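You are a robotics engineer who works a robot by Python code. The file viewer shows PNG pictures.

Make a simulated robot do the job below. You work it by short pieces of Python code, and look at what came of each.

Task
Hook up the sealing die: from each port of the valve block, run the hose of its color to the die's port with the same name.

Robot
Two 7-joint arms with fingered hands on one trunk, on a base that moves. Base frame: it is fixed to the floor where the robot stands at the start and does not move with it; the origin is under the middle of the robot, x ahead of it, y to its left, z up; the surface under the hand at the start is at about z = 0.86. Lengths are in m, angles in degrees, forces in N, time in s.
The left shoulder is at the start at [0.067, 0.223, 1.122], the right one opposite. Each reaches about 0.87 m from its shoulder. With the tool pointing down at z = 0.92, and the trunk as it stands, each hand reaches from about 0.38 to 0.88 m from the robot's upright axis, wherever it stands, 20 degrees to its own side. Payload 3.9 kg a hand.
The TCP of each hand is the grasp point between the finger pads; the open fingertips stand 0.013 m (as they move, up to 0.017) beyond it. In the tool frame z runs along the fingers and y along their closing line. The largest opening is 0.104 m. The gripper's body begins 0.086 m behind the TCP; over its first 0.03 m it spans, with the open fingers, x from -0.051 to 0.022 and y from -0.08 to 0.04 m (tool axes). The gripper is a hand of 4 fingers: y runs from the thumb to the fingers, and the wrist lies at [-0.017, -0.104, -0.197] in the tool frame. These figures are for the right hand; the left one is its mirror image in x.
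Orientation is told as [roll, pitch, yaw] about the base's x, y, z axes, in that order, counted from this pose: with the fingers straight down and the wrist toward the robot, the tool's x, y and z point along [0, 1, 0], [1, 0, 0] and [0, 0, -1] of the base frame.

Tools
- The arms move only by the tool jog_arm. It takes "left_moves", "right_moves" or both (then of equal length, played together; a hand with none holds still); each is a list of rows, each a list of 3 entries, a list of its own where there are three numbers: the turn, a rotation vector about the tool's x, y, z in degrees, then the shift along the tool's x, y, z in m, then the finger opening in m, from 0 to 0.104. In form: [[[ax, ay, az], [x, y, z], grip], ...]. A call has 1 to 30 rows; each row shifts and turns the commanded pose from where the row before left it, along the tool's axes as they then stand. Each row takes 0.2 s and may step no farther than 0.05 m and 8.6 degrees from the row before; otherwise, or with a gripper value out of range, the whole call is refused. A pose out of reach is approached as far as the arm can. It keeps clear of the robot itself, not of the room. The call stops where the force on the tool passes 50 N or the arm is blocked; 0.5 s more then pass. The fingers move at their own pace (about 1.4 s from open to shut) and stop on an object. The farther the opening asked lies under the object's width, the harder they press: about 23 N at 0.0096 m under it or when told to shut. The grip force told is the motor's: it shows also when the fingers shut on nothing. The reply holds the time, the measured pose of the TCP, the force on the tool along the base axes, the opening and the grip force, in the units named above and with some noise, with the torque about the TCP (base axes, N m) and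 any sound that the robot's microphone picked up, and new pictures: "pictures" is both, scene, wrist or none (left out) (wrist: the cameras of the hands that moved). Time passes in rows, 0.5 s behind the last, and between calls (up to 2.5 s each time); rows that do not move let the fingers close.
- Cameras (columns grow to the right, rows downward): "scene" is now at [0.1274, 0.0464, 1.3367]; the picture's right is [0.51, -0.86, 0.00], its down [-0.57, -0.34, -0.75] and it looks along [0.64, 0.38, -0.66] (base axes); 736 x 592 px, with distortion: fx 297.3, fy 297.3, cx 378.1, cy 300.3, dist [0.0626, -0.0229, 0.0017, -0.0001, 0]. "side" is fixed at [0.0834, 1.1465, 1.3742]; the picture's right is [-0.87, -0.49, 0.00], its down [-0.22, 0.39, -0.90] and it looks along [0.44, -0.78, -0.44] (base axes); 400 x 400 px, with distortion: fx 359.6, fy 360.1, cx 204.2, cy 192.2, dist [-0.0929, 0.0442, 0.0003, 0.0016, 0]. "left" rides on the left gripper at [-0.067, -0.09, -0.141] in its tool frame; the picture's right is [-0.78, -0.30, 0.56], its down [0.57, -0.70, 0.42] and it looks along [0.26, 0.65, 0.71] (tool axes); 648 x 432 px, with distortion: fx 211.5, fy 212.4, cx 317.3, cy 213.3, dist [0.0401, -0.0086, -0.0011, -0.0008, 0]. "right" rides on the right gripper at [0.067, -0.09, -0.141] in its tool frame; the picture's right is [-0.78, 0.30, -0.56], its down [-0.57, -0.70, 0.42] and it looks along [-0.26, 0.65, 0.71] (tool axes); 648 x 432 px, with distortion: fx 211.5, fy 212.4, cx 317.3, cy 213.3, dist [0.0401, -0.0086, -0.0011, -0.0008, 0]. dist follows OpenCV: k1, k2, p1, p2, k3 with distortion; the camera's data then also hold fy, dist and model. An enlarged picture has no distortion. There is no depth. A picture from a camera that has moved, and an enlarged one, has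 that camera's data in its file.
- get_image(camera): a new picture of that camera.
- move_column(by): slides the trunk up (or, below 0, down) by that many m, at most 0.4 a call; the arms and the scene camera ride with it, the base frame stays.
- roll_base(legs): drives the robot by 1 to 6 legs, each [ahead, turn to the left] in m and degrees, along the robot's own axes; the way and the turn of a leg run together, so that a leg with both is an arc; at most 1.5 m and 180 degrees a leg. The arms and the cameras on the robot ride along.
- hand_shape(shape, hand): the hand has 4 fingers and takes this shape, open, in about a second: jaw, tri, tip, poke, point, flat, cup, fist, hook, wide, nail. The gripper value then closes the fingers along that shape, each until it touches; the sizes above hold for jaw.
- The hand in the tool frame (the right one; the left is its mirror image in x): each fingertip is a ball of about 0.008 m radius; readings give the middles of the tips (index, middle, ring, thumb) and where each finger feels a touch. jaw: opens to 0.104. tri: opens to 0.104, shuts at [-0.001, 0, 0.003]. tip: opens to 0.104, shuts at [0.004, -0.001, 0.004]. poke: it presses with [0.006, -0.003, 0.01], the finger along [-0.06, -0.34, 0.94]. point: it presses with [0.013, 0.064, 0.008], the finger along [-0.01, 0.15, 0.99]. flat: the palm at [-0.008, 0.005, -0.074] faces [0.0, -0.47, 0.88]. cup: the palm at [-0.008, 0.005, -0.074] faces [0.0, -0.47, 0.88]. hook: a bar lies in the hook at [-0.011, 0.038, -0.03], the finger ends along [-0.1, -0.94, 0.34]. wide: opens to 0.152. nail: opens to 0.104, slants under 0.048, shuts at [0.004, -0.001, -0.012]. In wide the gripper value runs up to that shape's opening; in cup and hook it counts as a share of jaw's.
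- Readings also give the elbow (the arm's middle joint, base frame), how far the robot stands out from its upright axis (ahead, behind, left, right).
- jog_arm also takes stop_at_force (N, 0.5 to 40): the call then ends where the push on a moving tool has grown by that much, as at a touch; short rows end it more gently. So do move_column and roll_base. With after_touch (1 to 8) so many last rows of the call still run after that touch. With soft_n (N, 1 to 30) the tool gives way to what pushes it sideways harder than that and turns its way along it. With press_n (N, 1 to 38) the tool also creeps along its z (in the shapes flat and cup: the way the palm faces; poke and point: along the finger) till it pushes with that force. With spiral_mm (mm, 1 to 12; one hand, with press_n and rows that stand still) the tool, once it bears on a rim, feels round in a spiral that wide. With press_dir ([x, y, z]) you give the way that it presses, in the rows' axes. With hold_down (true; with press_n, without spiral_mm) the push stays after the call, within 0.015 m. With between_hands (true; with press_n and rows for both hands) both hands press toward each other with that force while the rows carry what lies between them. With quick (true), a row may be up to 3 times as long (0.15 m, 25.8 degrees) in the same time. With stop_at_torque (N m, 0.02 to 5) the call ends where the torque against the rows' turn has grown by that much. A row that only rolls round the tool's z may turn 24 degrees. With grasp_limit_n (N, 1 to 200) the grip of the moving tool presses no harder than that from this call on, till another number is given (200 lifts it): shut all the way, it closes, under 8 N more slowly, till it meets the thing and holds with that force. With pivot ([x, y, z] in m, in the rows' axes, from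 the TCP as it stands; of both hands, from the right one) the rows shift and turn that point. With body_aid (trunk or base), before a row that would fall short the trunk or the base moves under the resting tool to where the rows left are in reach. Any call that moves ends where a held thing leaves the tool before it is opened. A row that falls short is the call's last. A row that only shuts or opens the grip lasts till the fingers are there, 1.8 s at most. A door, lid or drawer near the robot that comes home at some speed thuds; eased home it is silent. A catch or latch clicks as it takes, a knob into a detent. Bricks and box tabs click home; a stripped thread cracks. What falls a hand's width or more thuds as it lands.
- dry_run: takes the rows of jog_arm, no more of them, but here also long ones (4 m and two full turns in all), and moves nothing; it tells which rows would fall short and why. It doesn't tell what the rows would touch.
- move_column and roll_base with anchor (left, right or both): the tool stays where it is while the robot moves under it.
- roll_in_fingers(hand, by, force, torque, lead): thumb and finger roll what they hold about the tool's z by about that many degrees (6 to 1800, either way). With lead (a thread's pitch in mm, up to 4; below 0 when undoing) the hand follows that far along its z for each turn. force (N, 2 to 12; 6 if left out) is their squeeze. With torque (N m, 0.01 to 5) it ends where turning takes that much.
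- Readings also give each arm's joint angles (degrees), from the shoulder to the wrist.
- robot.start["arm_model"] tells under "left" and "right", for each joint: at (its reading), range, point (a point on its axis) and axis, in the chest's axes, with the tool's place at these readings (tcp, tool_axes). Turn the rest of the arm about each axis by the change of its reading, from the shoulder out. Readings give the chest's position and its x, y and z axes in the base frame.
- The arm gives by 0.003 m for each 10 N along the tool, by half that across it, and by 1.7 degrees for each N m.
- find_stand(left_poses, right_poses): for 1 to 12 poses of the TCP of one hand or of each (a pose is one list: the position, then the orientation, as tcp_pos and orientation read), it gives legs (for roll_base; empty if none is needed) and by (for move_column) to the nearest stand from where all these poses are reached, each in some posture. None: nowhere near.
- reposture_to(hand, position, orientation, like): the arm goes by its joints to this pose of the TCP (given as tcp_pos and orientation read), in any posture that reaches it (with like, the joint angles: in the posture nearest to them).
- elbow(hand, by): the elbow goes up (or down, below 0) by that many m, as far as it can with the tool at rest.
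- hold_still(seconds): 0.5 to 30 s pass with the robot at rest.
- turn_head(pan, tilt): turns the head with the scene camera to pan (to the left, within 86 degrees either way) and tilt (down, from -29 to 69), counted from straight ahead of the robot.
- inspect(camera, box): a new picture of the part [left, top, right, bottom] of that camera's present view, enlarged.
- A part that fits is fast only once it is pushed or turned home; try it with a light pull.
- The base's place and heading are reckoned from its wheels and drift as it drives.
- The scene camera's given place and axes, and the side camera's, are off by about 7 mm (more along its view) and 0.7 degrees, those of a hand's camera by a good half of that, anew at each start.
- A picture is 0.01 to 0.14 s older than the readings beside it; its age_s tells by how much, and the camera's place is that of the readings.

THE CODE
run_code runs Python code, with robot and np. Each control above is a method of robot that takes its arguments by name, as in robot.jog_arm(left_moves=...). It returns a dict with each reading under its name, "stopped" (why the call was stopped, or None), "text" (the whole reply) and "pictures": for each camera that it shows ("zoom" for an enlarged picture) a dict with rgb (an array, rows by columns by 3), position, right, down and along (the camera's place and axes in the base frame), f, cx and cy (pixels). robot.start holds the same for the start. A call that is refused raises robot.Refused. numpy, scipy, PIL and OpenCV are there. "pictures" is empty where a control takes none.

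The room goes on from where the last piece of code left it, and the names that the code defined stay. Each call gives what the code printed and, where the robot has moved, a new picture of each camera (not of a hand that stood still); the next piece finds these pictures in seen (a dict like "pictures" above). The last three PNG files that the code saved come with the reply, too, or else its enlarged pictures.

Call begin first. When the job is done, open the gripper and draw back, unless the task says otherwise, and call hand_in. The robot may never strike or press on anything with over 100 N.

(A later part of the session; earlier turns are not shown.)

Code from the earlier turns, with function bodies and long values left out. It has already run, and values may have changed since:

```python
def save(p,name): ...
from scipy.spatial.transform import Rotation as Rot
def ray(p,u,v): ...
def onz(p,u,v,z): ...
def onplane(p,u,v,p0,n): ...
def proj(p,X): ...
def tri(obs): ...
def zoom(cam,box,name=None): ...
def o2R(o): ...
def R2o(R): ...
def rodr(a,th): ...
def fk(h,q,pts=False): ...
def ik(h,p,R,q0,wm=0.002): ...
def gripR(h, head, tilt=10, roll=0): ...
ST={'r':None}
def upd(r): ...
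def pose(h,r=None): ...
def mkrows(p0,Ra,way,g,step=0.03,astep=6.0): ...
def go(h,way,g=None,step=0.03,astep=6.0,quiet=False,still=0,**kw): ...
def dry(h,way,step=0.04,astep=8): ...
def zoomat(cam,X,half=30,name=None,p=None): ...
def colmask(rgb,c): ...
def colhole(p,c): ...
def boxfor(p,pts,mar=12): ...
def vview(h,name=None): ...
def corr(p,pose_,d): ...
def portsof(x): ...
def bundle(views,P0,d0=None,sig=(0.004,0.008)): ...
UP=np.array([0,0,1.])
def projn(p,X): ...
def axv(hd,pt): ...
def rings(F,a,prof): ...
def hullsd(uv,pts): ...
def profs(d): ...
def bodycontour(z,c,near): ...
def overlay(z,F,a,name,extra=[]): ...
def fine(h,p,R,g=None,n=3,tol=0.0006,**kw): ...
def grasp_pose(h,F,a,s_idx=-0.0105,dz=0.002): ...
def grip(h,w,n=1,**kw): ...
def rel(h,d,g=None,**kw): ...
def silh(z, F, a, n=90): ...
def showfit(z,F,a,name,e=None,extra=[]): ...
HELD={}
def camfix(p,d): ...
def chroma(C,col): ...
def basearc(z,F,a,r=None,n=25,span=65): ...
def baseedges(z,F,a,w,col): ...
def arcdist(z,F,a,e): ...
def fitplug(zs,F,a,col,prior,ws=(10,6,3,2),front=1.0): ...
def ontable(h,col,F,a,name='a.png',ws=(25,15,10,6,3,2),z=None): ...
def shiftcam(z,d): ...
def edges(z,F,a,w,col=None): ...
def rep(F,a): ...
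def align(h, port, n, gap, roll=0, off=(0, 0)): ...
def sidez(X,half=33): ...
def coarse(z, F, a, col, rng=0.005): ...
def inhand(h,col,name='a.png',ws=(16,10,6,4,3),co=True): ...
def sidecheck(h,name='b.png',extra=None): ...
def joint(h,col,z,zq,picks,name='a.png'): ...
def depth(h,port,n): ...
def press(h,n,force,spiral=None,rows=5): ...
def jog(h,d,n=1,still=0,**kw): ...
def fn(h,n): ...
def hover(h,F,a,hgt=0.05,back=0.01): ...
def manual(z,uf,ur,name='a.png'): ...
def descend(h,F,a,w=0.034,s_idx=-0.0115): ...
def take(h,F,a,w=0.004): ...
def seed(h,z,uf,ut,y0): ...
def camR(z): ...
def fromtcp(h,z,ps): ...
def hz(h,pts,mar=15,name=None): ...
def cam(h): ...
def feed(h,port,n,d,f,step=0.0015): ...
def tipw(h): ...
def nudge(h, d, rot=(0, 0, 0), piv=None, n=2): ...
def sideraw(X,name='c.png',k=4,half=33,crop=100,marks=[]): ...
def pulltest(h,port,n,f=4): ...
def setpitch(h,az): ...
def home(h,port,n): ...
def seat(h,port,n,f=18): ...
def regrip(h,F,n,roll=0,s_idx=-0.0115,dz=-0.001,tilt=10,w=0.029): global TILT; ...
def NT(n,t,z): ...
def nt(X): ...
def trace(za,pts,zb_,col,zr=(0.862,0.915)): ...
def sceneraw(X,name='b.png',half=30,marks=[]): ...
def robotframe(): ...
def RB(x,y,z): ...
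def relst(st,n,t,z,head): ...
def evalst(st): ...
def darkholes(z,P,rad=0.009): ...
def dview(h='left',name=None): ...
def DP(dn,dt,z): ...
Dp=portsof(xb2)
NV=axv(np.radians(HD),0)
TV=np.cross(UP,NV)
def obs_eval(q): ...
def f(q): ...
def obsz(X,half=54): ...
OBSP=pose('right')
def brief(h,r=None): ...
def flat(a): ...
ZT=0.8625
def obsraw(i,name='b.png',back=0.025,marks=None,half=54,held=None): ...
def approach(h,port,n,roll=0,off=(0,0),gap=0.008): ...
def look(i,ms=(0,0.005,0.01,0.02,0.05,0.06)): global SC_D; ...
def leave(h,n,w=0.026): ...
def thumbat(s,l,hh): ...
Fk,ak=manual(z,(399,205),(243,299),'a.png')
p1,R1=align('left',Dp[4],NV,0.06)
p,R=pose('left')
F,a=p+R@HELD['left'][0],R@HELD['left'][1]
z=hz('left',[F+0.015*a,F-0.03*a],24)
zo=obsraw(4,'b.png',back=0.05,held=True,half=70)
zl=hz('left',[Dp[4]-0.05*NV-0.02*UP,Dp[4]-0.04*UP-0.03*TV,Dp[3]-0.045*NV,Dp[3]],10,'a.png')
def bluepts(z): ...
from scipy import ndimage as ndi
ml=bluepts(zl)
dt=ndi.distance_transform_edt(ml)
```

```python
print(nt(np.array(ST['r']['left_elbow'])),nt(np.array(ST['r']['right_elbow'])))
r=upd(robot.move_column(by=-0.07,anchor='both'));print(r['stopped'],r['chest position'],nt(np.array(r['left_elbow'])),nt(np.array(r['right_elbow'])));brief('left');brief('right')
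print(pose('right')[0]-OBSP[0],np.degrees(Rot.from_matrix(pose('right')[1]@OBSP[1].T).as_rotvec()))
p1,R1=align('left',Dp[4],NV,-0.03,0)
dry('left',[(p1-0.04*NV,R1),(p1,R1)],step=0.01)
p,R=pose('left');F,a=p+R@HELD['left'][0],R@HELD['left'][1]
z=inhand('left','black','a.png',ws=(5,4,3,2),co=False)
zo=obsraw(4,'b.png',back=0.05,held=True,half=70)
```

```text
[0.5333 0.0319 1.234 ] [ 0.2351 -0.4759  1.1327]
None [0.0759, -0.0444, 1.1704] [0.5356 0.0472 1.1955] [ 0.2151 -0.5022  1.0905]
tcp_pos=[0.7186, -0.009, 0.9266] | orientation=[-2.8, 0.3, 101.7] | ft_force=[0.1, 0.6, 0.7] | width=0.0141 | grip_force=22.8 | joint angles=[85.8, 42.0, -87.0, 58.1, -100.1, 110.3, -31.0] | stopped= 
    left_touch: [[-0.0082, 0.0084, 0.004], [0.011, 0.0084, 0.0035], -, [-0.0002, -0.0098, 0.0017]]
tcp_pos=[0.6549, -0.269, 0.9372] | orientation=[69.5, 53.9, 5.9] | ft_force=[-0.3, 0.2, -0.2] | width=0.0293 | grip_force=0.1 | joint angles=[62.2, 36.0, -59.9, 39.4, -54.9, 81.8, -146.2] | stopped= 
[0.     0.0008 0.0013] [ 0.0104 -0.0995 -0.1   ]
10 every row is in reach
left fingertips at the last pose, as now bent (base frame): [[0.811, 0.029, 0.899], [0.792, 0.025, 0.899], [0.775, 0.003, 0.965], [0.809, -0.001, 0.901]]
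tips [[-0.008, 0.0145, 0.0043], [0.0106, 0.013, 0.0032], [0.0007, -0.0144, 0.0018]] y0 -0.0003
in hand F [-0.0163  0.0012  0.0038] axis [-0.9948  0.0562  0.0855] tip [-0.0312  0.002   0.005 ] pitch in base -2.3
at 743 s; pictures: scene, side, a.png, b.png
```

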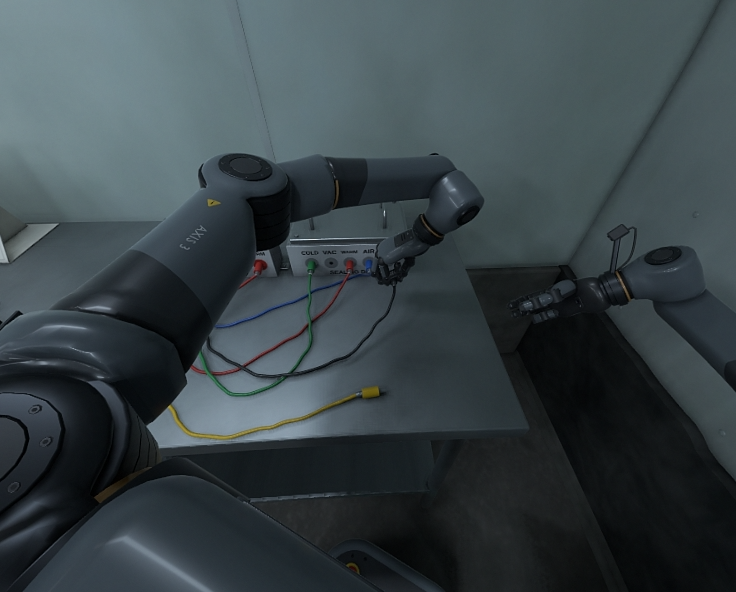

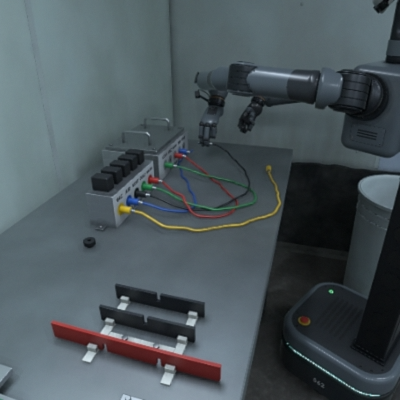

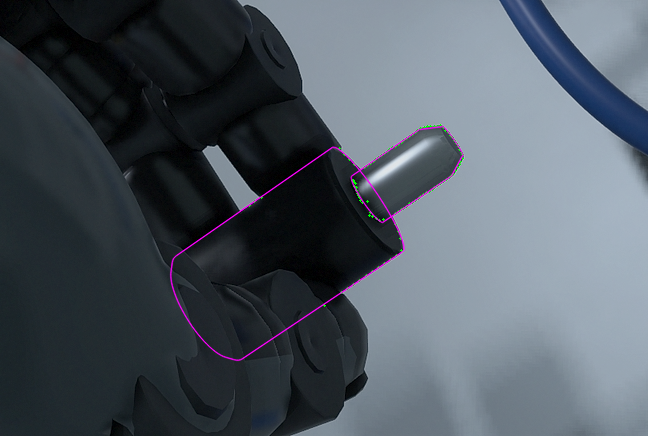

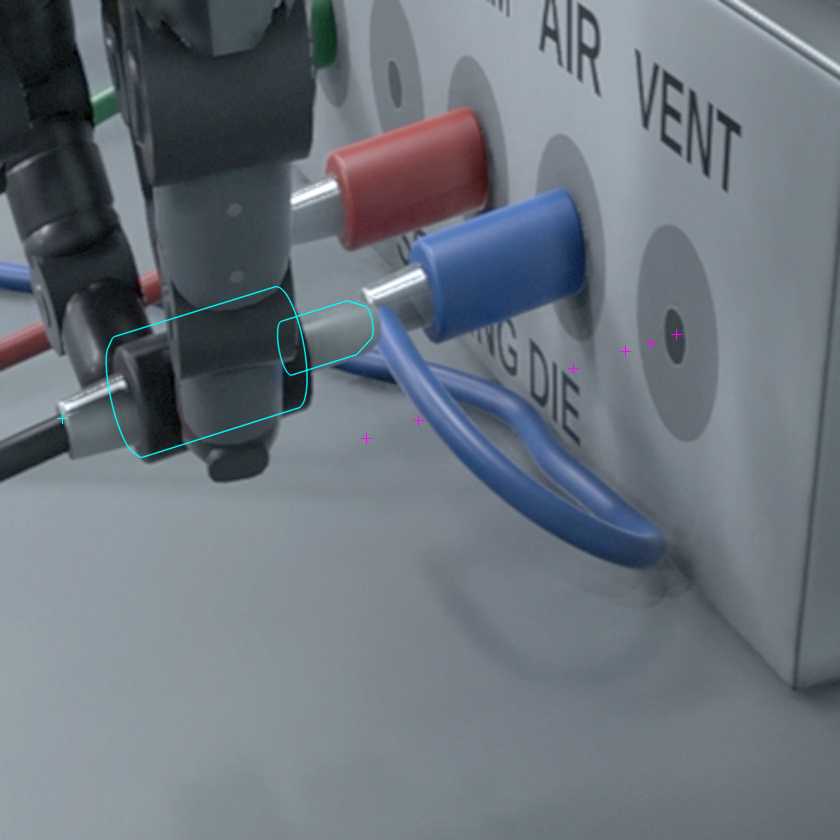

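```python
joint('left','black',z,zo,[(0.015,(378,323)),(-0.041,(66,430))])
print(HELD['left'])
```

```text
joint F [-0.0161  0.0021  0.0051] axis [-0.9982  0.0325  0.0503] tip [-0.031   0.0025  0.0059] pitch -0.3 [-0.6 -4.5 -0.2 -1.7]
(array([-0.0161,  0.0021,  0.0051]), array([-0.9982,  0.0325,  0.0503]))
at 743 s; pictures: a.png
```

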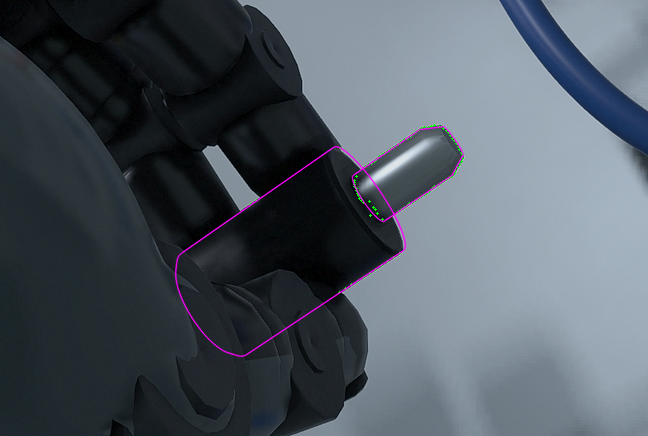

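```python
at=np.array([-0.998,0.015,0.06]);at/=np.linalg.norm(at);tip=np.array([-0.0312,0.0015,0.0048]);HELD['left']=(tip-0.015*at,at)
p1,R1=align('left',Dp[4],NV,0.009,0,(0.001,-0.0005))
go('left',[(p1+0.022*UP,R1)],step=0.008,astep=3,quiet=True,stop_at_force=4)
go('left',[(p1+0.002*UP,R1)],step=0.004,astep=3,stop_at_force=3)
fine('left',p1,R1,n=2);depth('left',Dp[4],NV);brief('left')
zo,zs_=look(4)
```

```text
tcp_pos=[0.7669, 0.0048, 0.9074] | orientation=[-3.5, -0.1, 100.7] | ft_force=[0.2, 0.2, -0.3] | width=0.0139 | grip_force=23.4 | joint angles=[86.9, 35.5, -93.4, 42.2, -99.4, 104.6, -40.8] | stopped= 
    left_touch: [[-0.0086, 0.0086, 0.0042], [0.0106, 0.0077, 0.0025], -, [-0.0002, -0.0082, 0.002]]
depth -9.1 mm, side 0.9, up 1.1 | force n,t,z [0.  0.1 0.4]
tcp_pos=[0.7673, 0.0052, 0.9066] | orientation=[-3.8, -0.2, 101.0] | ft_force=[0.0, 0.1, 0.4] | width=0.0139 | grip_force=23.3 | joint angles=[86.9, 35.4, -93.5, 42.0, -99.5, 104.5, -40.3] | stopped= 
    left_touch: [[-0.0087, 0.0089, 0.0034], [0.0112, 0.008, 0.0028], -, [-0.0005, -0.0089, 0.0024]]
at 748 s; pictures: scene, left, side, b.png, c.png
```

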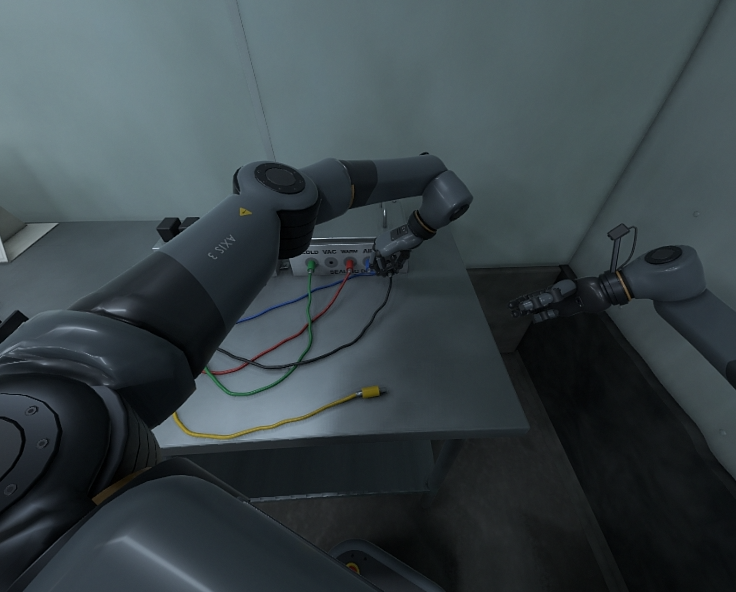

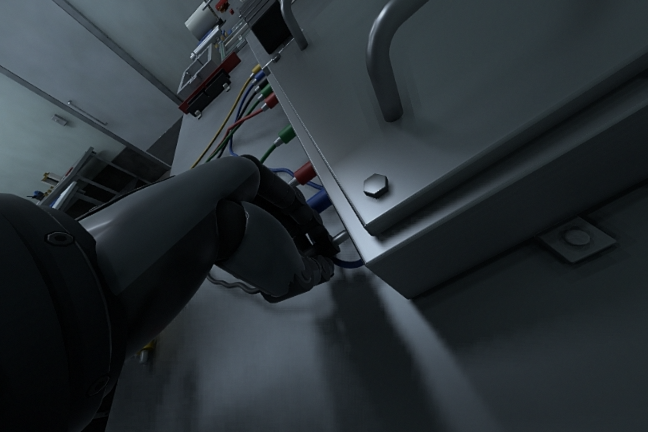

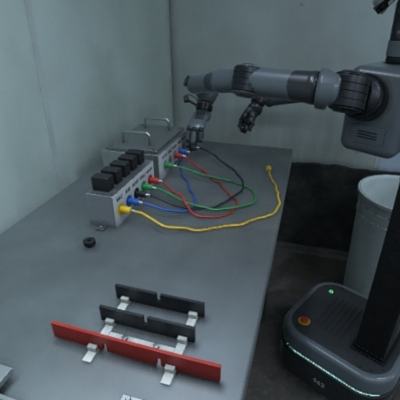

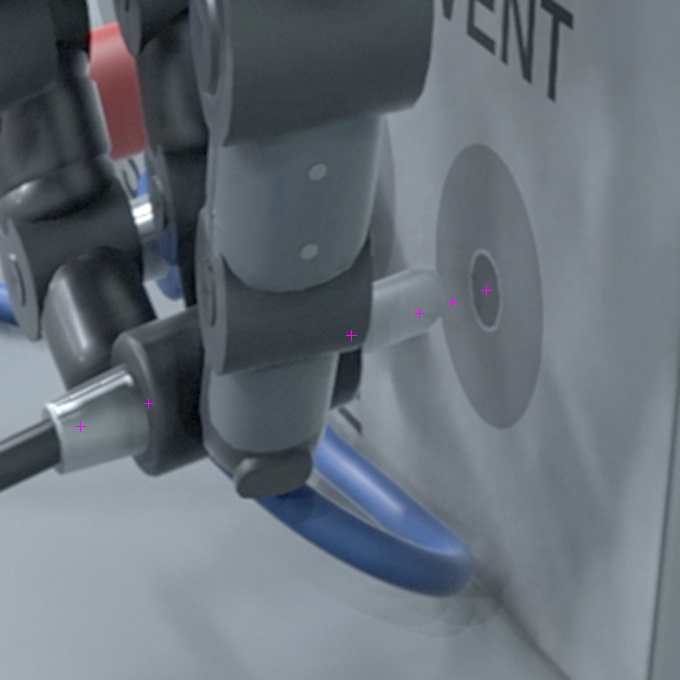

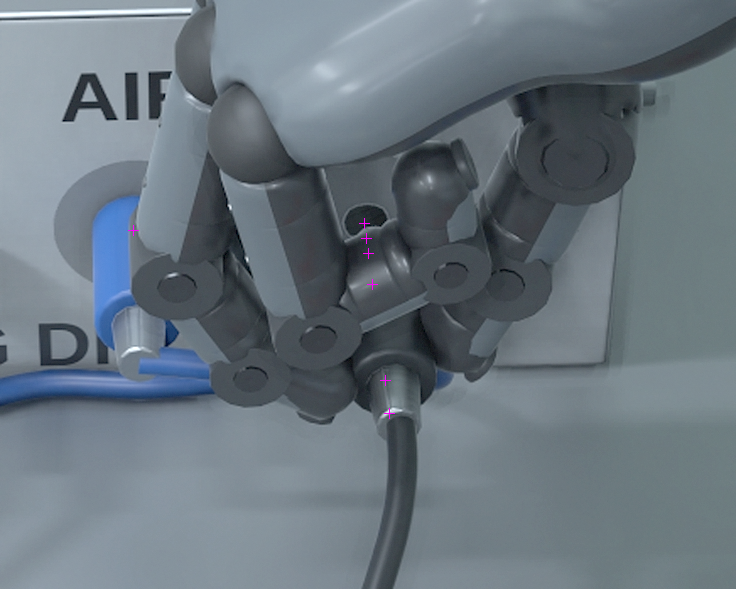

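```python
nudge('left',0.0015*TV-0.0016*UP+0.003*NV,rot=1.5*TV)
depth('left',Dp[4],NV)
zo,zs_=look(4)
```

```text
depth -5.8 mm, side 1.2, up -1.8 | force n,t,z [0.1 0.8 0.9]
at 749 s; pictures: scene, side, b.png, c.png
```

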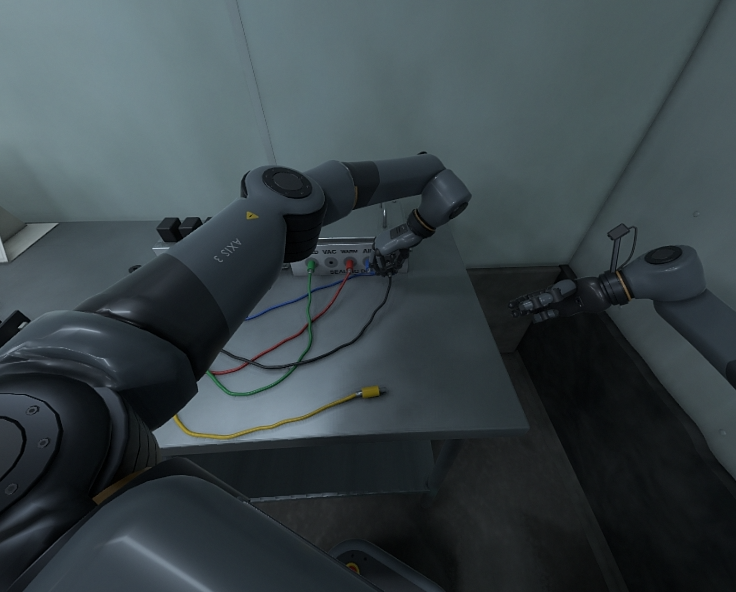

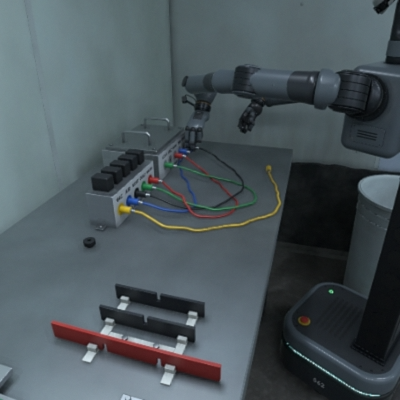

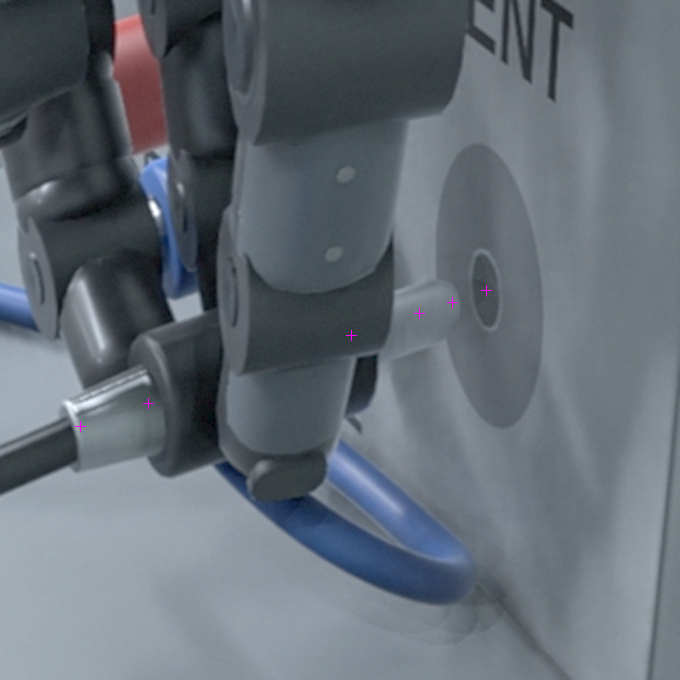

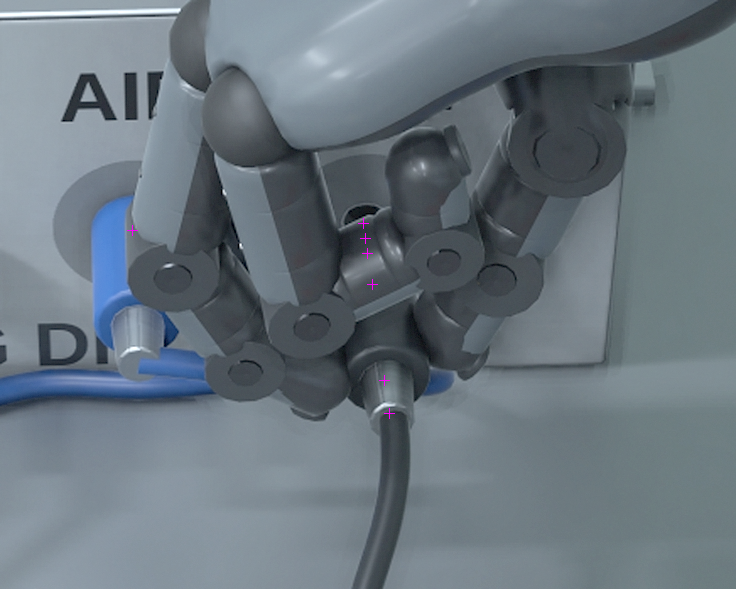

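```python
nudge('left',0.0004*TV+0.0003*UP)
d=feed('left',Dp[4],NV,0.013,5)
zo,zs_=look(4)
```

```text
tcp_pos=[0.7801, 0.0089, 0.906] | orientation=[-2.2, -0.4, 101.2] | ft_force=[-3.8, 0.5, 0.1] | width=0.0091 | grip_force=12.6 | joint angles=[86.4, 31.3, -93.6, 32.4, -99.7, 104.4, -46.6] | stopped= stopped in row 9 (left hand): the force on the tool changed by as much as was asked; the c
    left_touch: [[-0.0079, 0.0077, 0.0044], [0.0118, 0.0058, 0.004], -, [0.0012, -0.0095, 0.0028]]
depth 4.1 mm, side 2.1, up -0.4 | force n,t,z [-3.6  1.3  0.1]
at 752 s; pictures: scene, left, side, b.png, c.png
```

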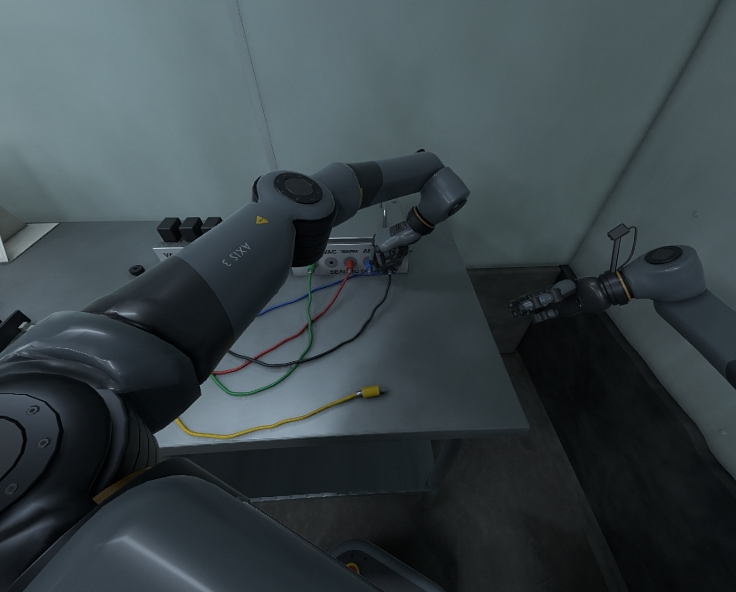

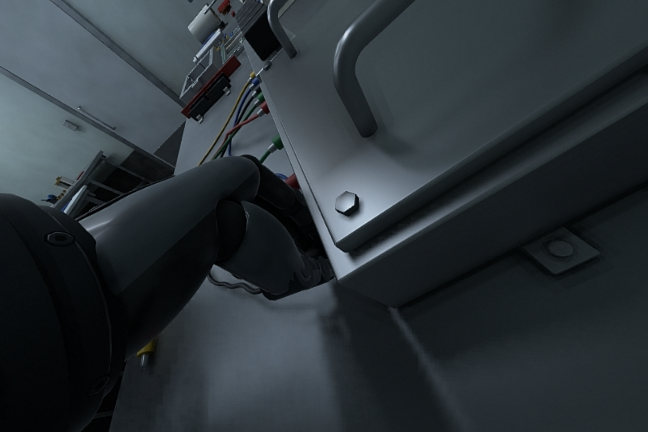

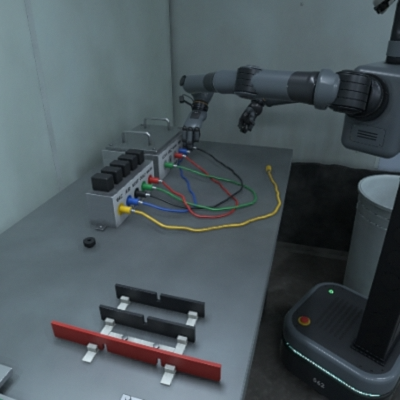

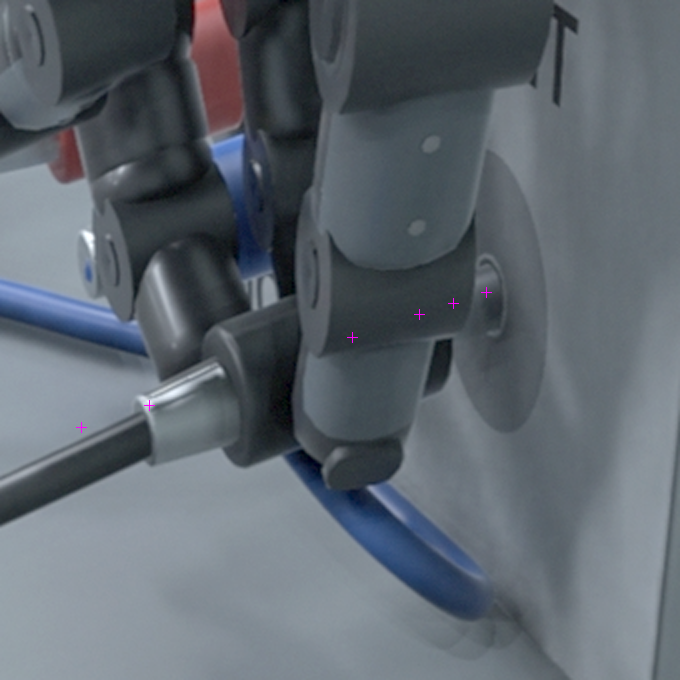

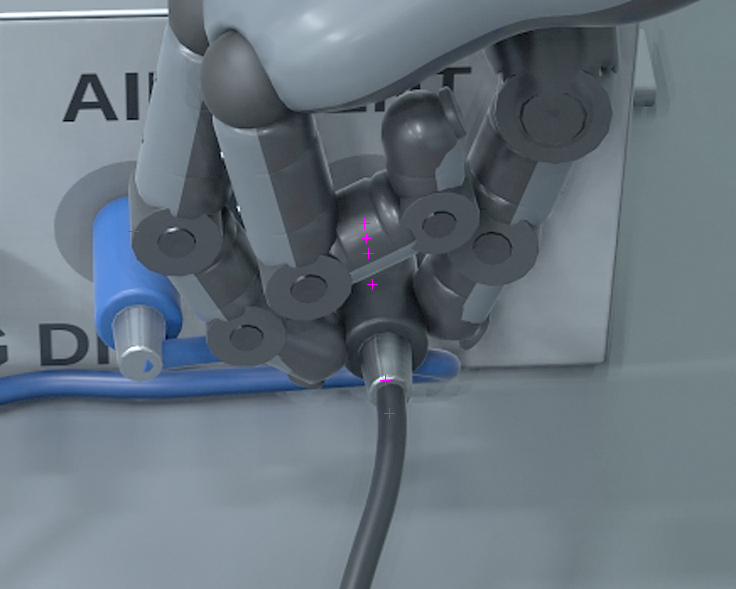

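```python
r=upd(robot.hold_still(seconds=0.5));brief('left')
r=jog('left',0.0045*NV+0.001*UP,n=4,stop_at_force=8);brief('left');depth('left',Dp[4],NV)
zo,zs_=look(4)
```

```text
tcp_pos=[0.7801, 0.0089, 0.906] | orientation=[-2.0, -0.4, 101.2] | ft_force=[-3.9, 0.0, 0.7] | mean force=[-3.68, 1.03, 0.71] | width=0.0091 | grip_force=12.5 | joint angles=[86.4, 31.3, -93.6, 32.4, -99.7, 104.4, -46.6] | stopped= 
    left_touch: [[-0.0084, 0.0081, 0.0036], [0.0109, 0.0076, 0.0039], -, [0.0009, -0.0102, 0.0034]]
tcp_pos=[0.7845, 0.0102, 0.9062] | orientation=[-1.9, -0.4, 101.3] | ft_force=[-4.1, 0.6, -1.1] | width=0.0091 | grip_force=12.5 | joint angles=[86.5, 30.5, -93.7, 30.3, -99.8, 104.4, -47.9] | stopped= 
    left_touch: [[-0.0079, 0.0081, 0.003], [0.0106, 0.0079, 0.0048], -, [0.0015, -0.0102, 0.0023]]
depth 8.6 mm, side 2.5, up -0.4 | force n,t,z [-3.9  1.4 -1.1]
at 754 s; pictures: scene, left, side, b.png, c.png
```

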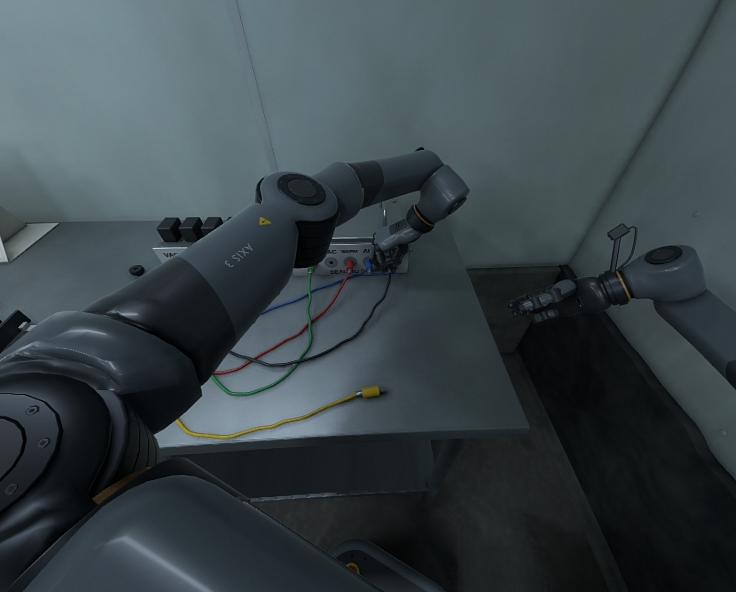

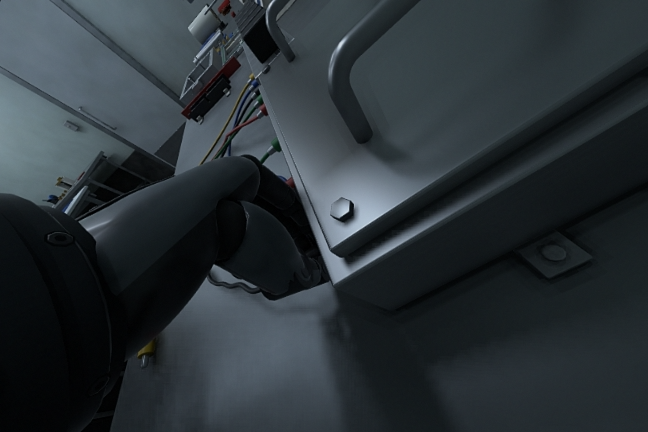

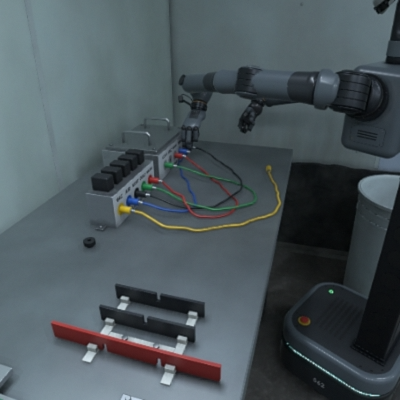

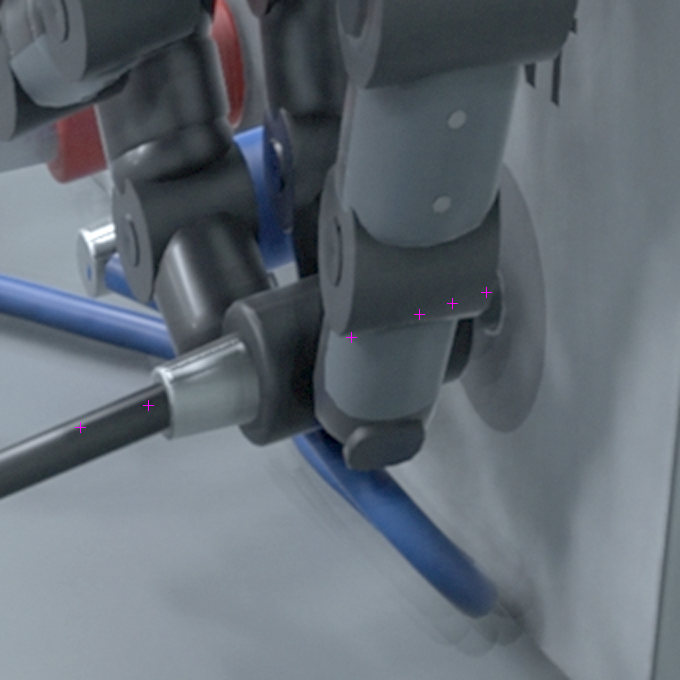

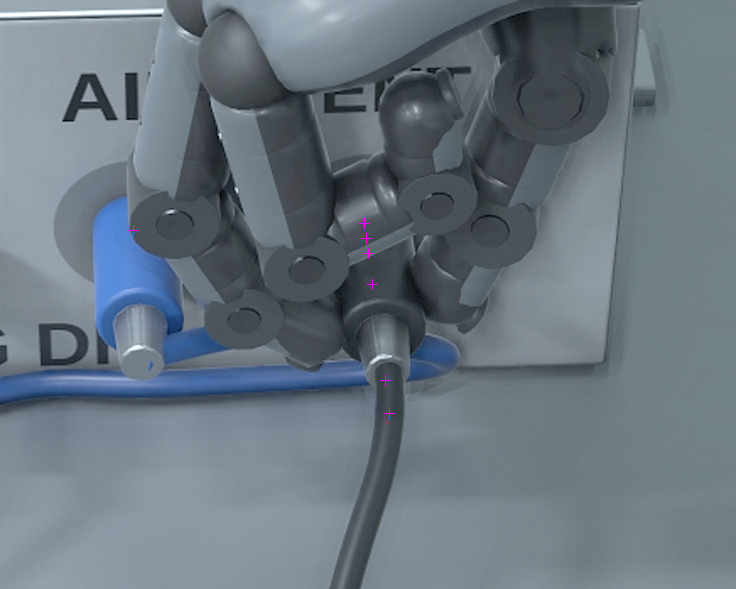

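```python
print(np.round(ST['r']['left_fingertips'],4))
jog('left',-0.001*NV,still=1);brief('left')
grip('left',0.023,2);brief('left');print(np.round(ST['r']['left_fingertips'],4))
zo,zs_=look(4)
```

```text
[[-0.0078  0.0123  0.004 ]
 [ 0.0104  0.0128  0.0054]
 [ 0.0301 -0.0033 -0.0645]
 [ 0.0008 -0.0161  0.003 ]]
tcp_pos=[0.7846, 0.01, 0.9059] | orientation=[-1.9, -0.4, 101.4] | ft_force=[-4.2, 1.0, -0.9] | width=0.0091 | grip_force=11.7 | joint angles=[86.5, 30.4, -93.7, 30.2, -99.9, 104.4, -47.9] | stopped= 
    left_touch: [[-0.0078, 0.0082, 0.0035], [0.0109, 0.0083, 0.004], -, [0.0011, -0.0105, 0.0036]]
tcp_pos=[0.7842, 0.0091, 0.9053] | orientation=[-2.2, -0.4, 101.1] | ft_force=[0.0, 0.0, -0.1] | mean force=[-0.64, -0.45, 0.19] | width=0.0255 | grip_force=0.2 | joint angles=[86.5, 30.9, -93.7, 31.2, -99.8, 104.3, -47.4] | stopped= 
[[-0.0094  0.0191  0.0036]
 [ 0.0108  0.0199  0.0025]
 [ 0.0299 -0.0075 -0.0536]
 [ 0.0006 -0.0209  0.0033]]
at 756 s; pictures: scene, left, side, b.png, c.png
```

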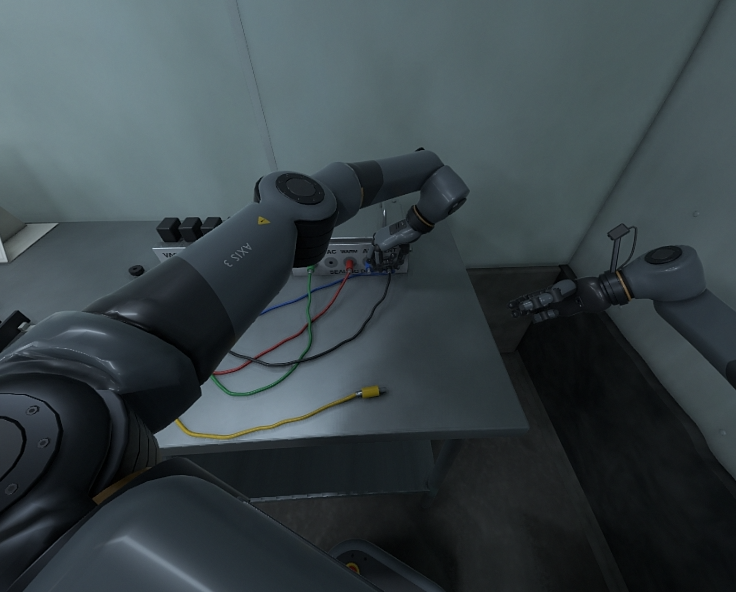

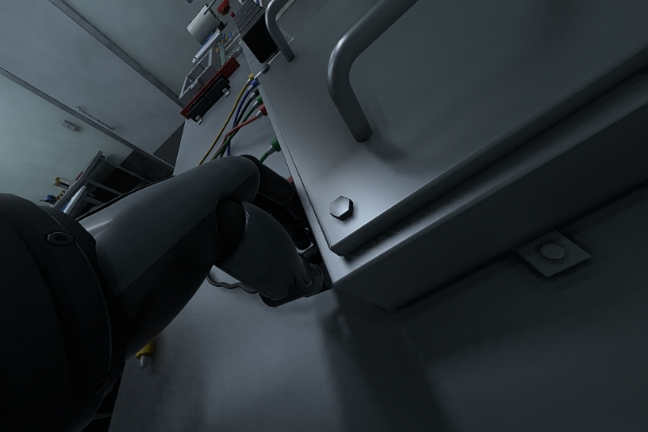

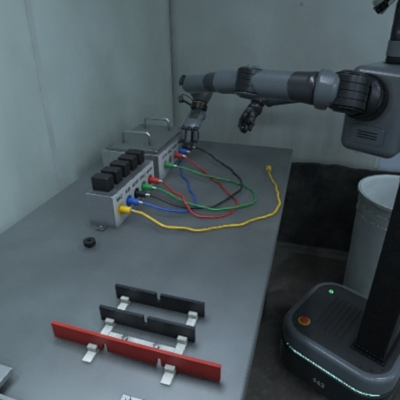

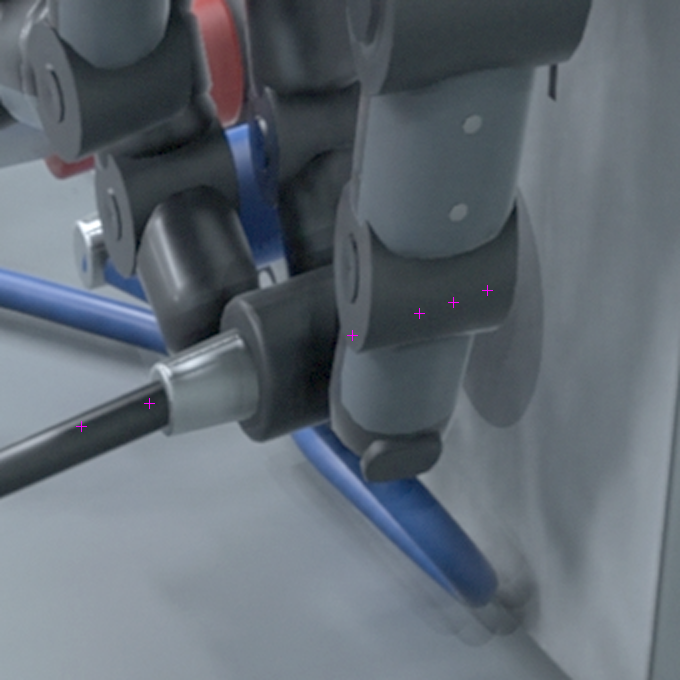

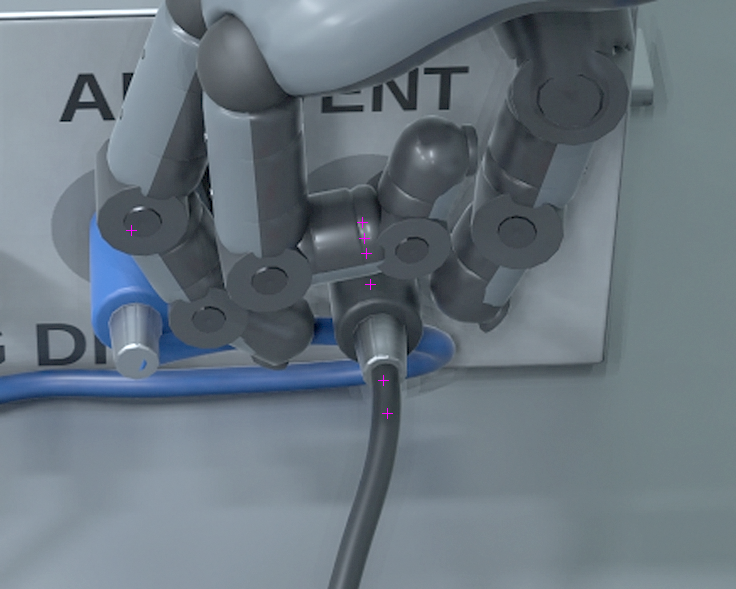

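```python
p,R=pose('left');F0=p+R@HELD['left'][0];a0=R@HELD['left'][1]
dep=(F0+0.015*a0-Dp[4])@NV;print(dep)
nudge('left',-0.0015*UP-0.0005*TV)
grip('left',0.004,3);brief('left')
p,R=pose('left');Fn=Dp[4]+NV*(dep-0.015);HELD['left']=(R.T@(Fn-p),R.T@NV);print(HELD['left'])
if ST['r']['left_grip_force']>18:
    s=home('left',Dp[4],NV);print('snap',s)
zo,zs_=look(4)
```

```text
0.008126323073242674
tcp_pos=[0.7852, 0.0081, 0.9048] | orientation=[-2.1, -0.3, 101.1] | ft_force=[-0.4, 0.0, 0.4] | mean force=[-1.04, 0.37, 0.37] | width=0.0129 | grip_force=22.0 | joint angles=[86.4, 30.1, -93.7, 29.9, -100.0, 104.2, -48.0] | stopped= 
    left_touch: [[-0.0081, 0.0098, 0.0032], [0.0109, 0.0092, 0.0045], -, [0.0002, -0.0086, 0.0037]]
(array([-0.0155,  0.0012,  0.0026]), array([-0.9993,  0.0096,  0.0367]))
depth 8.1 mm, side -0.0, up 0.0 | force n,t,z [-0.9  0.6  0.4]
tcp_pos=[0.7885, 0.0099, 0.9042] | orientation=[-1.8, -0.5, 101.4] | ft_force=[-16.0, -0.3, 0.4] | width=0.0111 | grip_force=17.6 | joint angles=[86.1, 27.5, -93.9, 24.5, -100.3, 103.9, -50.8] | stopped= 
    left_touch: [[-0.0083, 0.0088, 0.0032], [0.0102, 0.0087, 0.0035], -, [0.0019, -0.0095, 0.0025]]
depth 11.7 mm, side 1.3, up -0.8 | force n,t,z [-15.7   2.9   0.4]
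tcp_pos=[0.7887, 0.0099, 0.9042] | orientation=[-2.1, -0.5, 101.3] | ft_force=[-8.2, -0.4, 0.6] | width=0.0111 | grip_force=16.8 | joint angles=[86.2, 28.2, -93.9, 25.9, -100.3, 104.0, -50.0] | stopped= stopped in row 5 (left hand): the force on the tool changed by as much as was asked; the c
    left_touch: [[-0.0083, 0.0086, 0.0035], [0.0103, 0.009, 0.0044], -, [0.0017, -0.0093, 0.0027]]
depth 11.9 mm, side 1.2, up -0.6 | force n,t,z [-8.1  1.3  0.6]
snap False
at 762 s; pictures: scene, left, side, b.png, c.png
```

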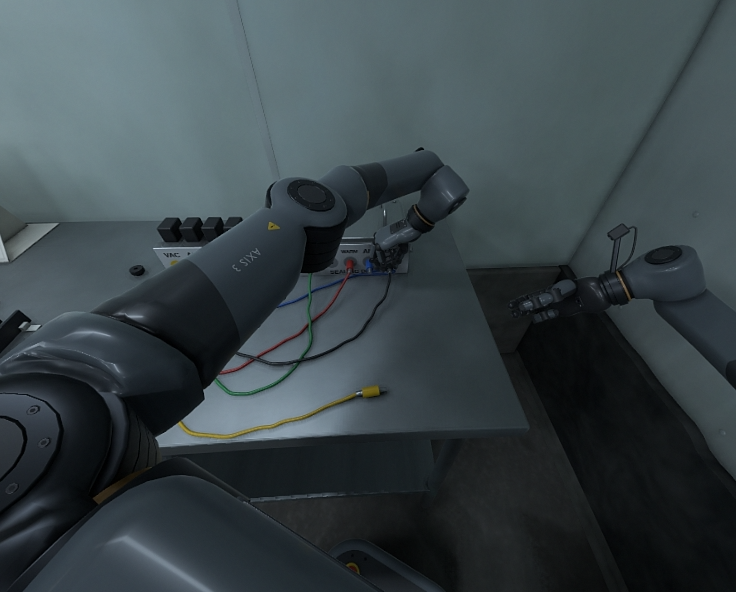

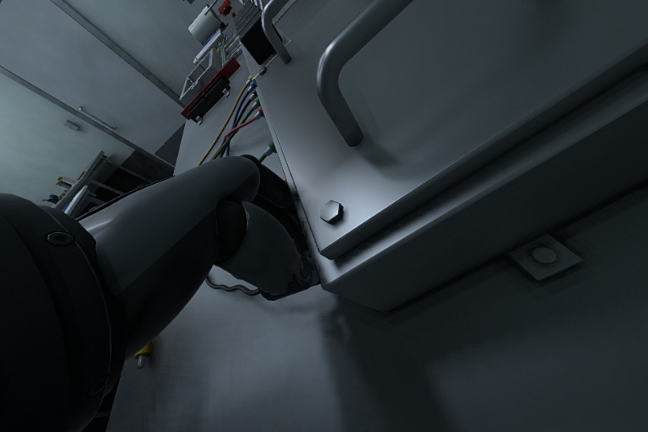

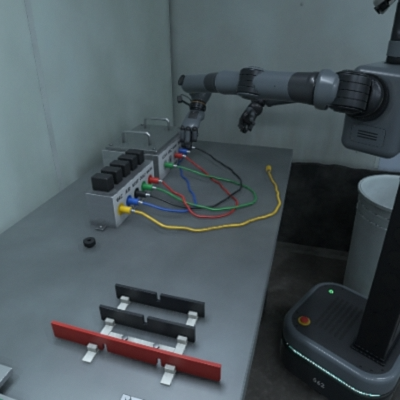

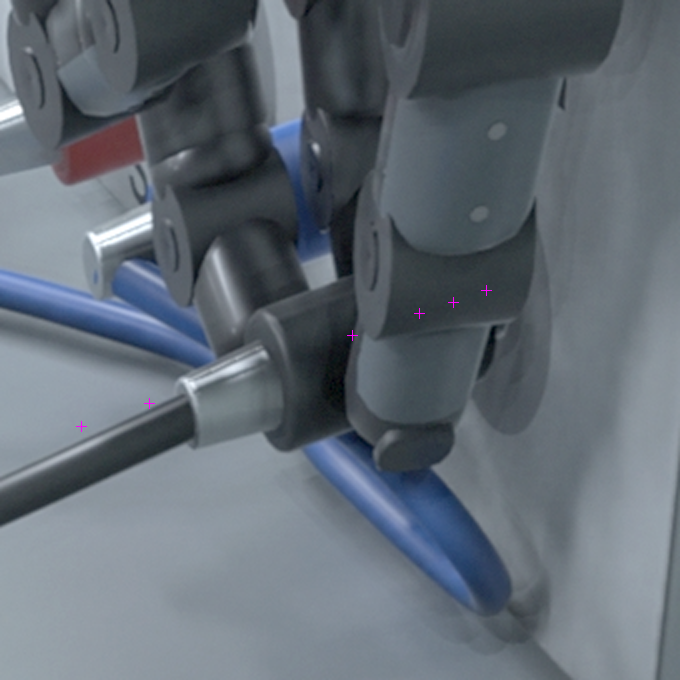

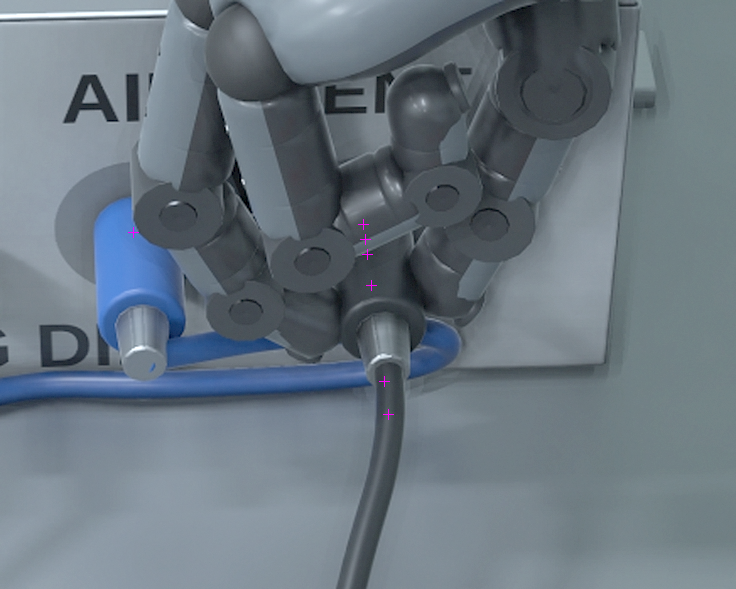

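```python
jog('left',-0.002*NV,n=2,still=1);depth('left',Dp[4],NV)
grip('left',0.023,2)
p,R=pose('left')
nudge('left',-0.0028*NV+0.0005*UP,rot=-3*TV,piv=p-0.003*UP);brief('left')
zo,zs_=look(4)
```

```text
depth 11.8 mm, side 1.4, up -0.5 | force n,t,z [-6.4 -0.1 -0.3]
tcp_pos=[0.7869, 0.0098, 0.9043] | orientation=[-5.0, -0.6, 100.8] | ft_force=[0.6, -0.5, -0.1] | width=0.0239 | grip_force=0.0 | joint angles=[86.7, 32.0, -94.2, 34.3, -100.8, 102.7, -44.3] | stopped=
at 765 s; pictures: scene, left, side, b.png, c.png
```

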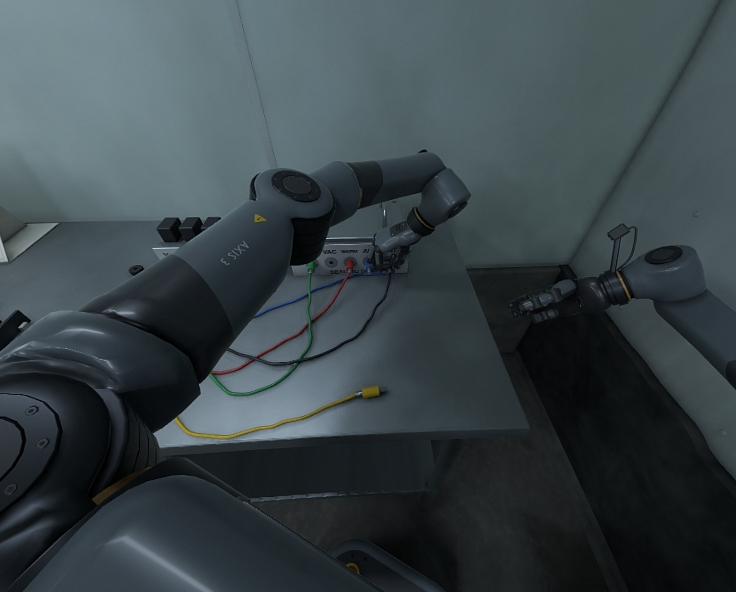

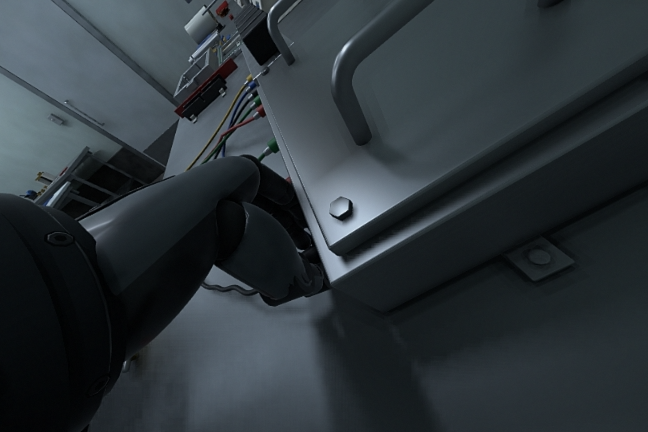

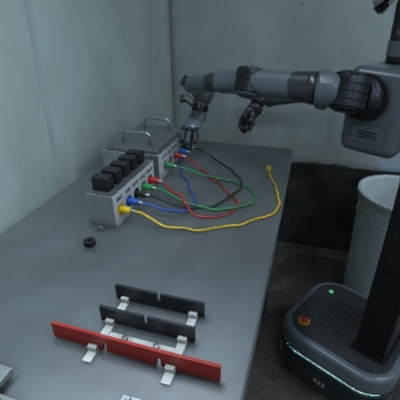

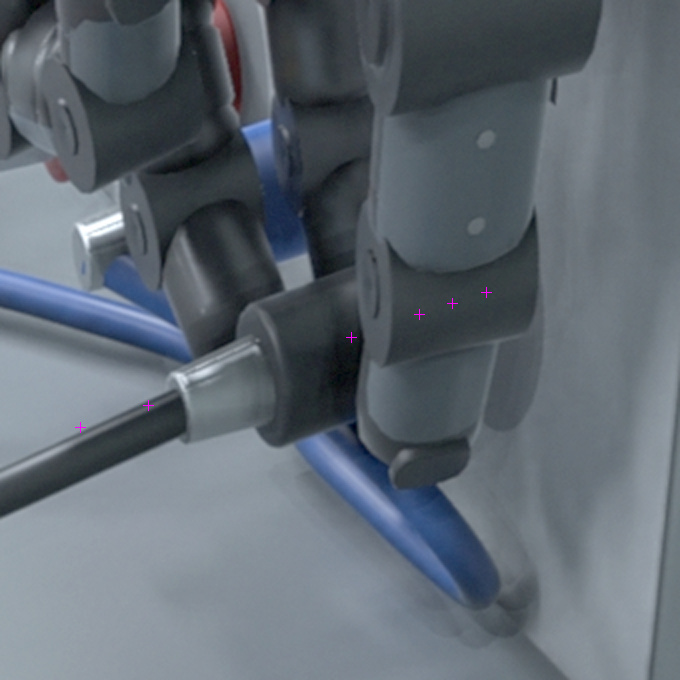

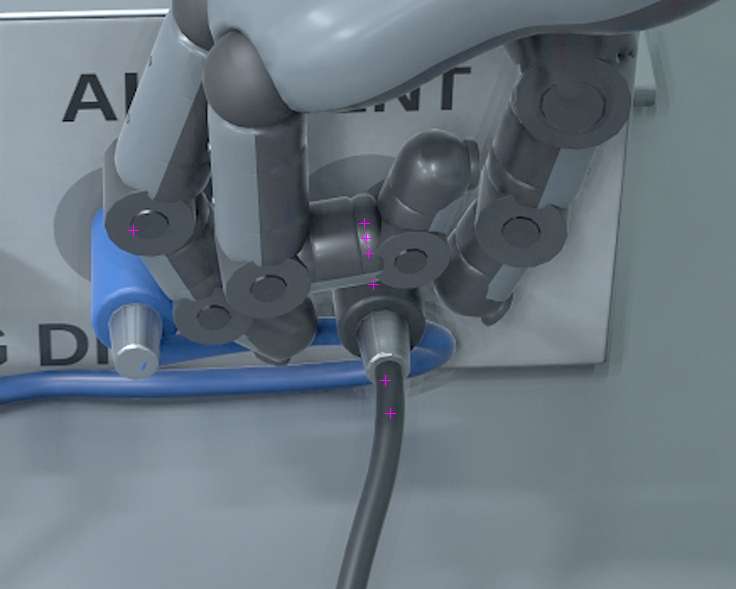

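```python
p,R=pose('left')
nudge('left',-0.0025*NV+0.0005*UP-0.0005*TV,rot=-1.5*TV,piv=p-0.003*UP)
grip('left',0.004,3);brief('left')
p,R=pose('left');Fn=Dp[4]+NV*(0.0105-0.015);HELD['left']=(R.T@(Fn-p),R.T@NV);print(HELD['left'])
if ST['r']['left_grip_force']>18:
    jog('left',0.0007*UP,still=1)
    s=home('left',Dp[4],NV);print('snap',s)
zo,zs_=look(4)
```

```text
tcp_pos=[0.7852, 0.0088, 0.9059] | orientation=[-6.5, -0.5, 100.9] | ft_force=[0.6, 0.5, 1.1] | mean force=[-0.42, 1.3, 0.63] | width=0.0107 | grip_force=18.0 | joint angles=[87.0, 33.6, -94.4, 38.0, -101.0, 102.5, -41.4] | stopped= 
    left_touch: [[-0.0081, 0.0093, 0.0045], [0.0114, 0.0081, 0.0037], -, [0.0006, -0.0092, 0.0032]]
(array([-0.0174,  0.0005,  0.0051]), array([-0.9935,  0.0131,  0.1133]))
at 768 s; pictures: scene, left, side, b.png, c.png
```

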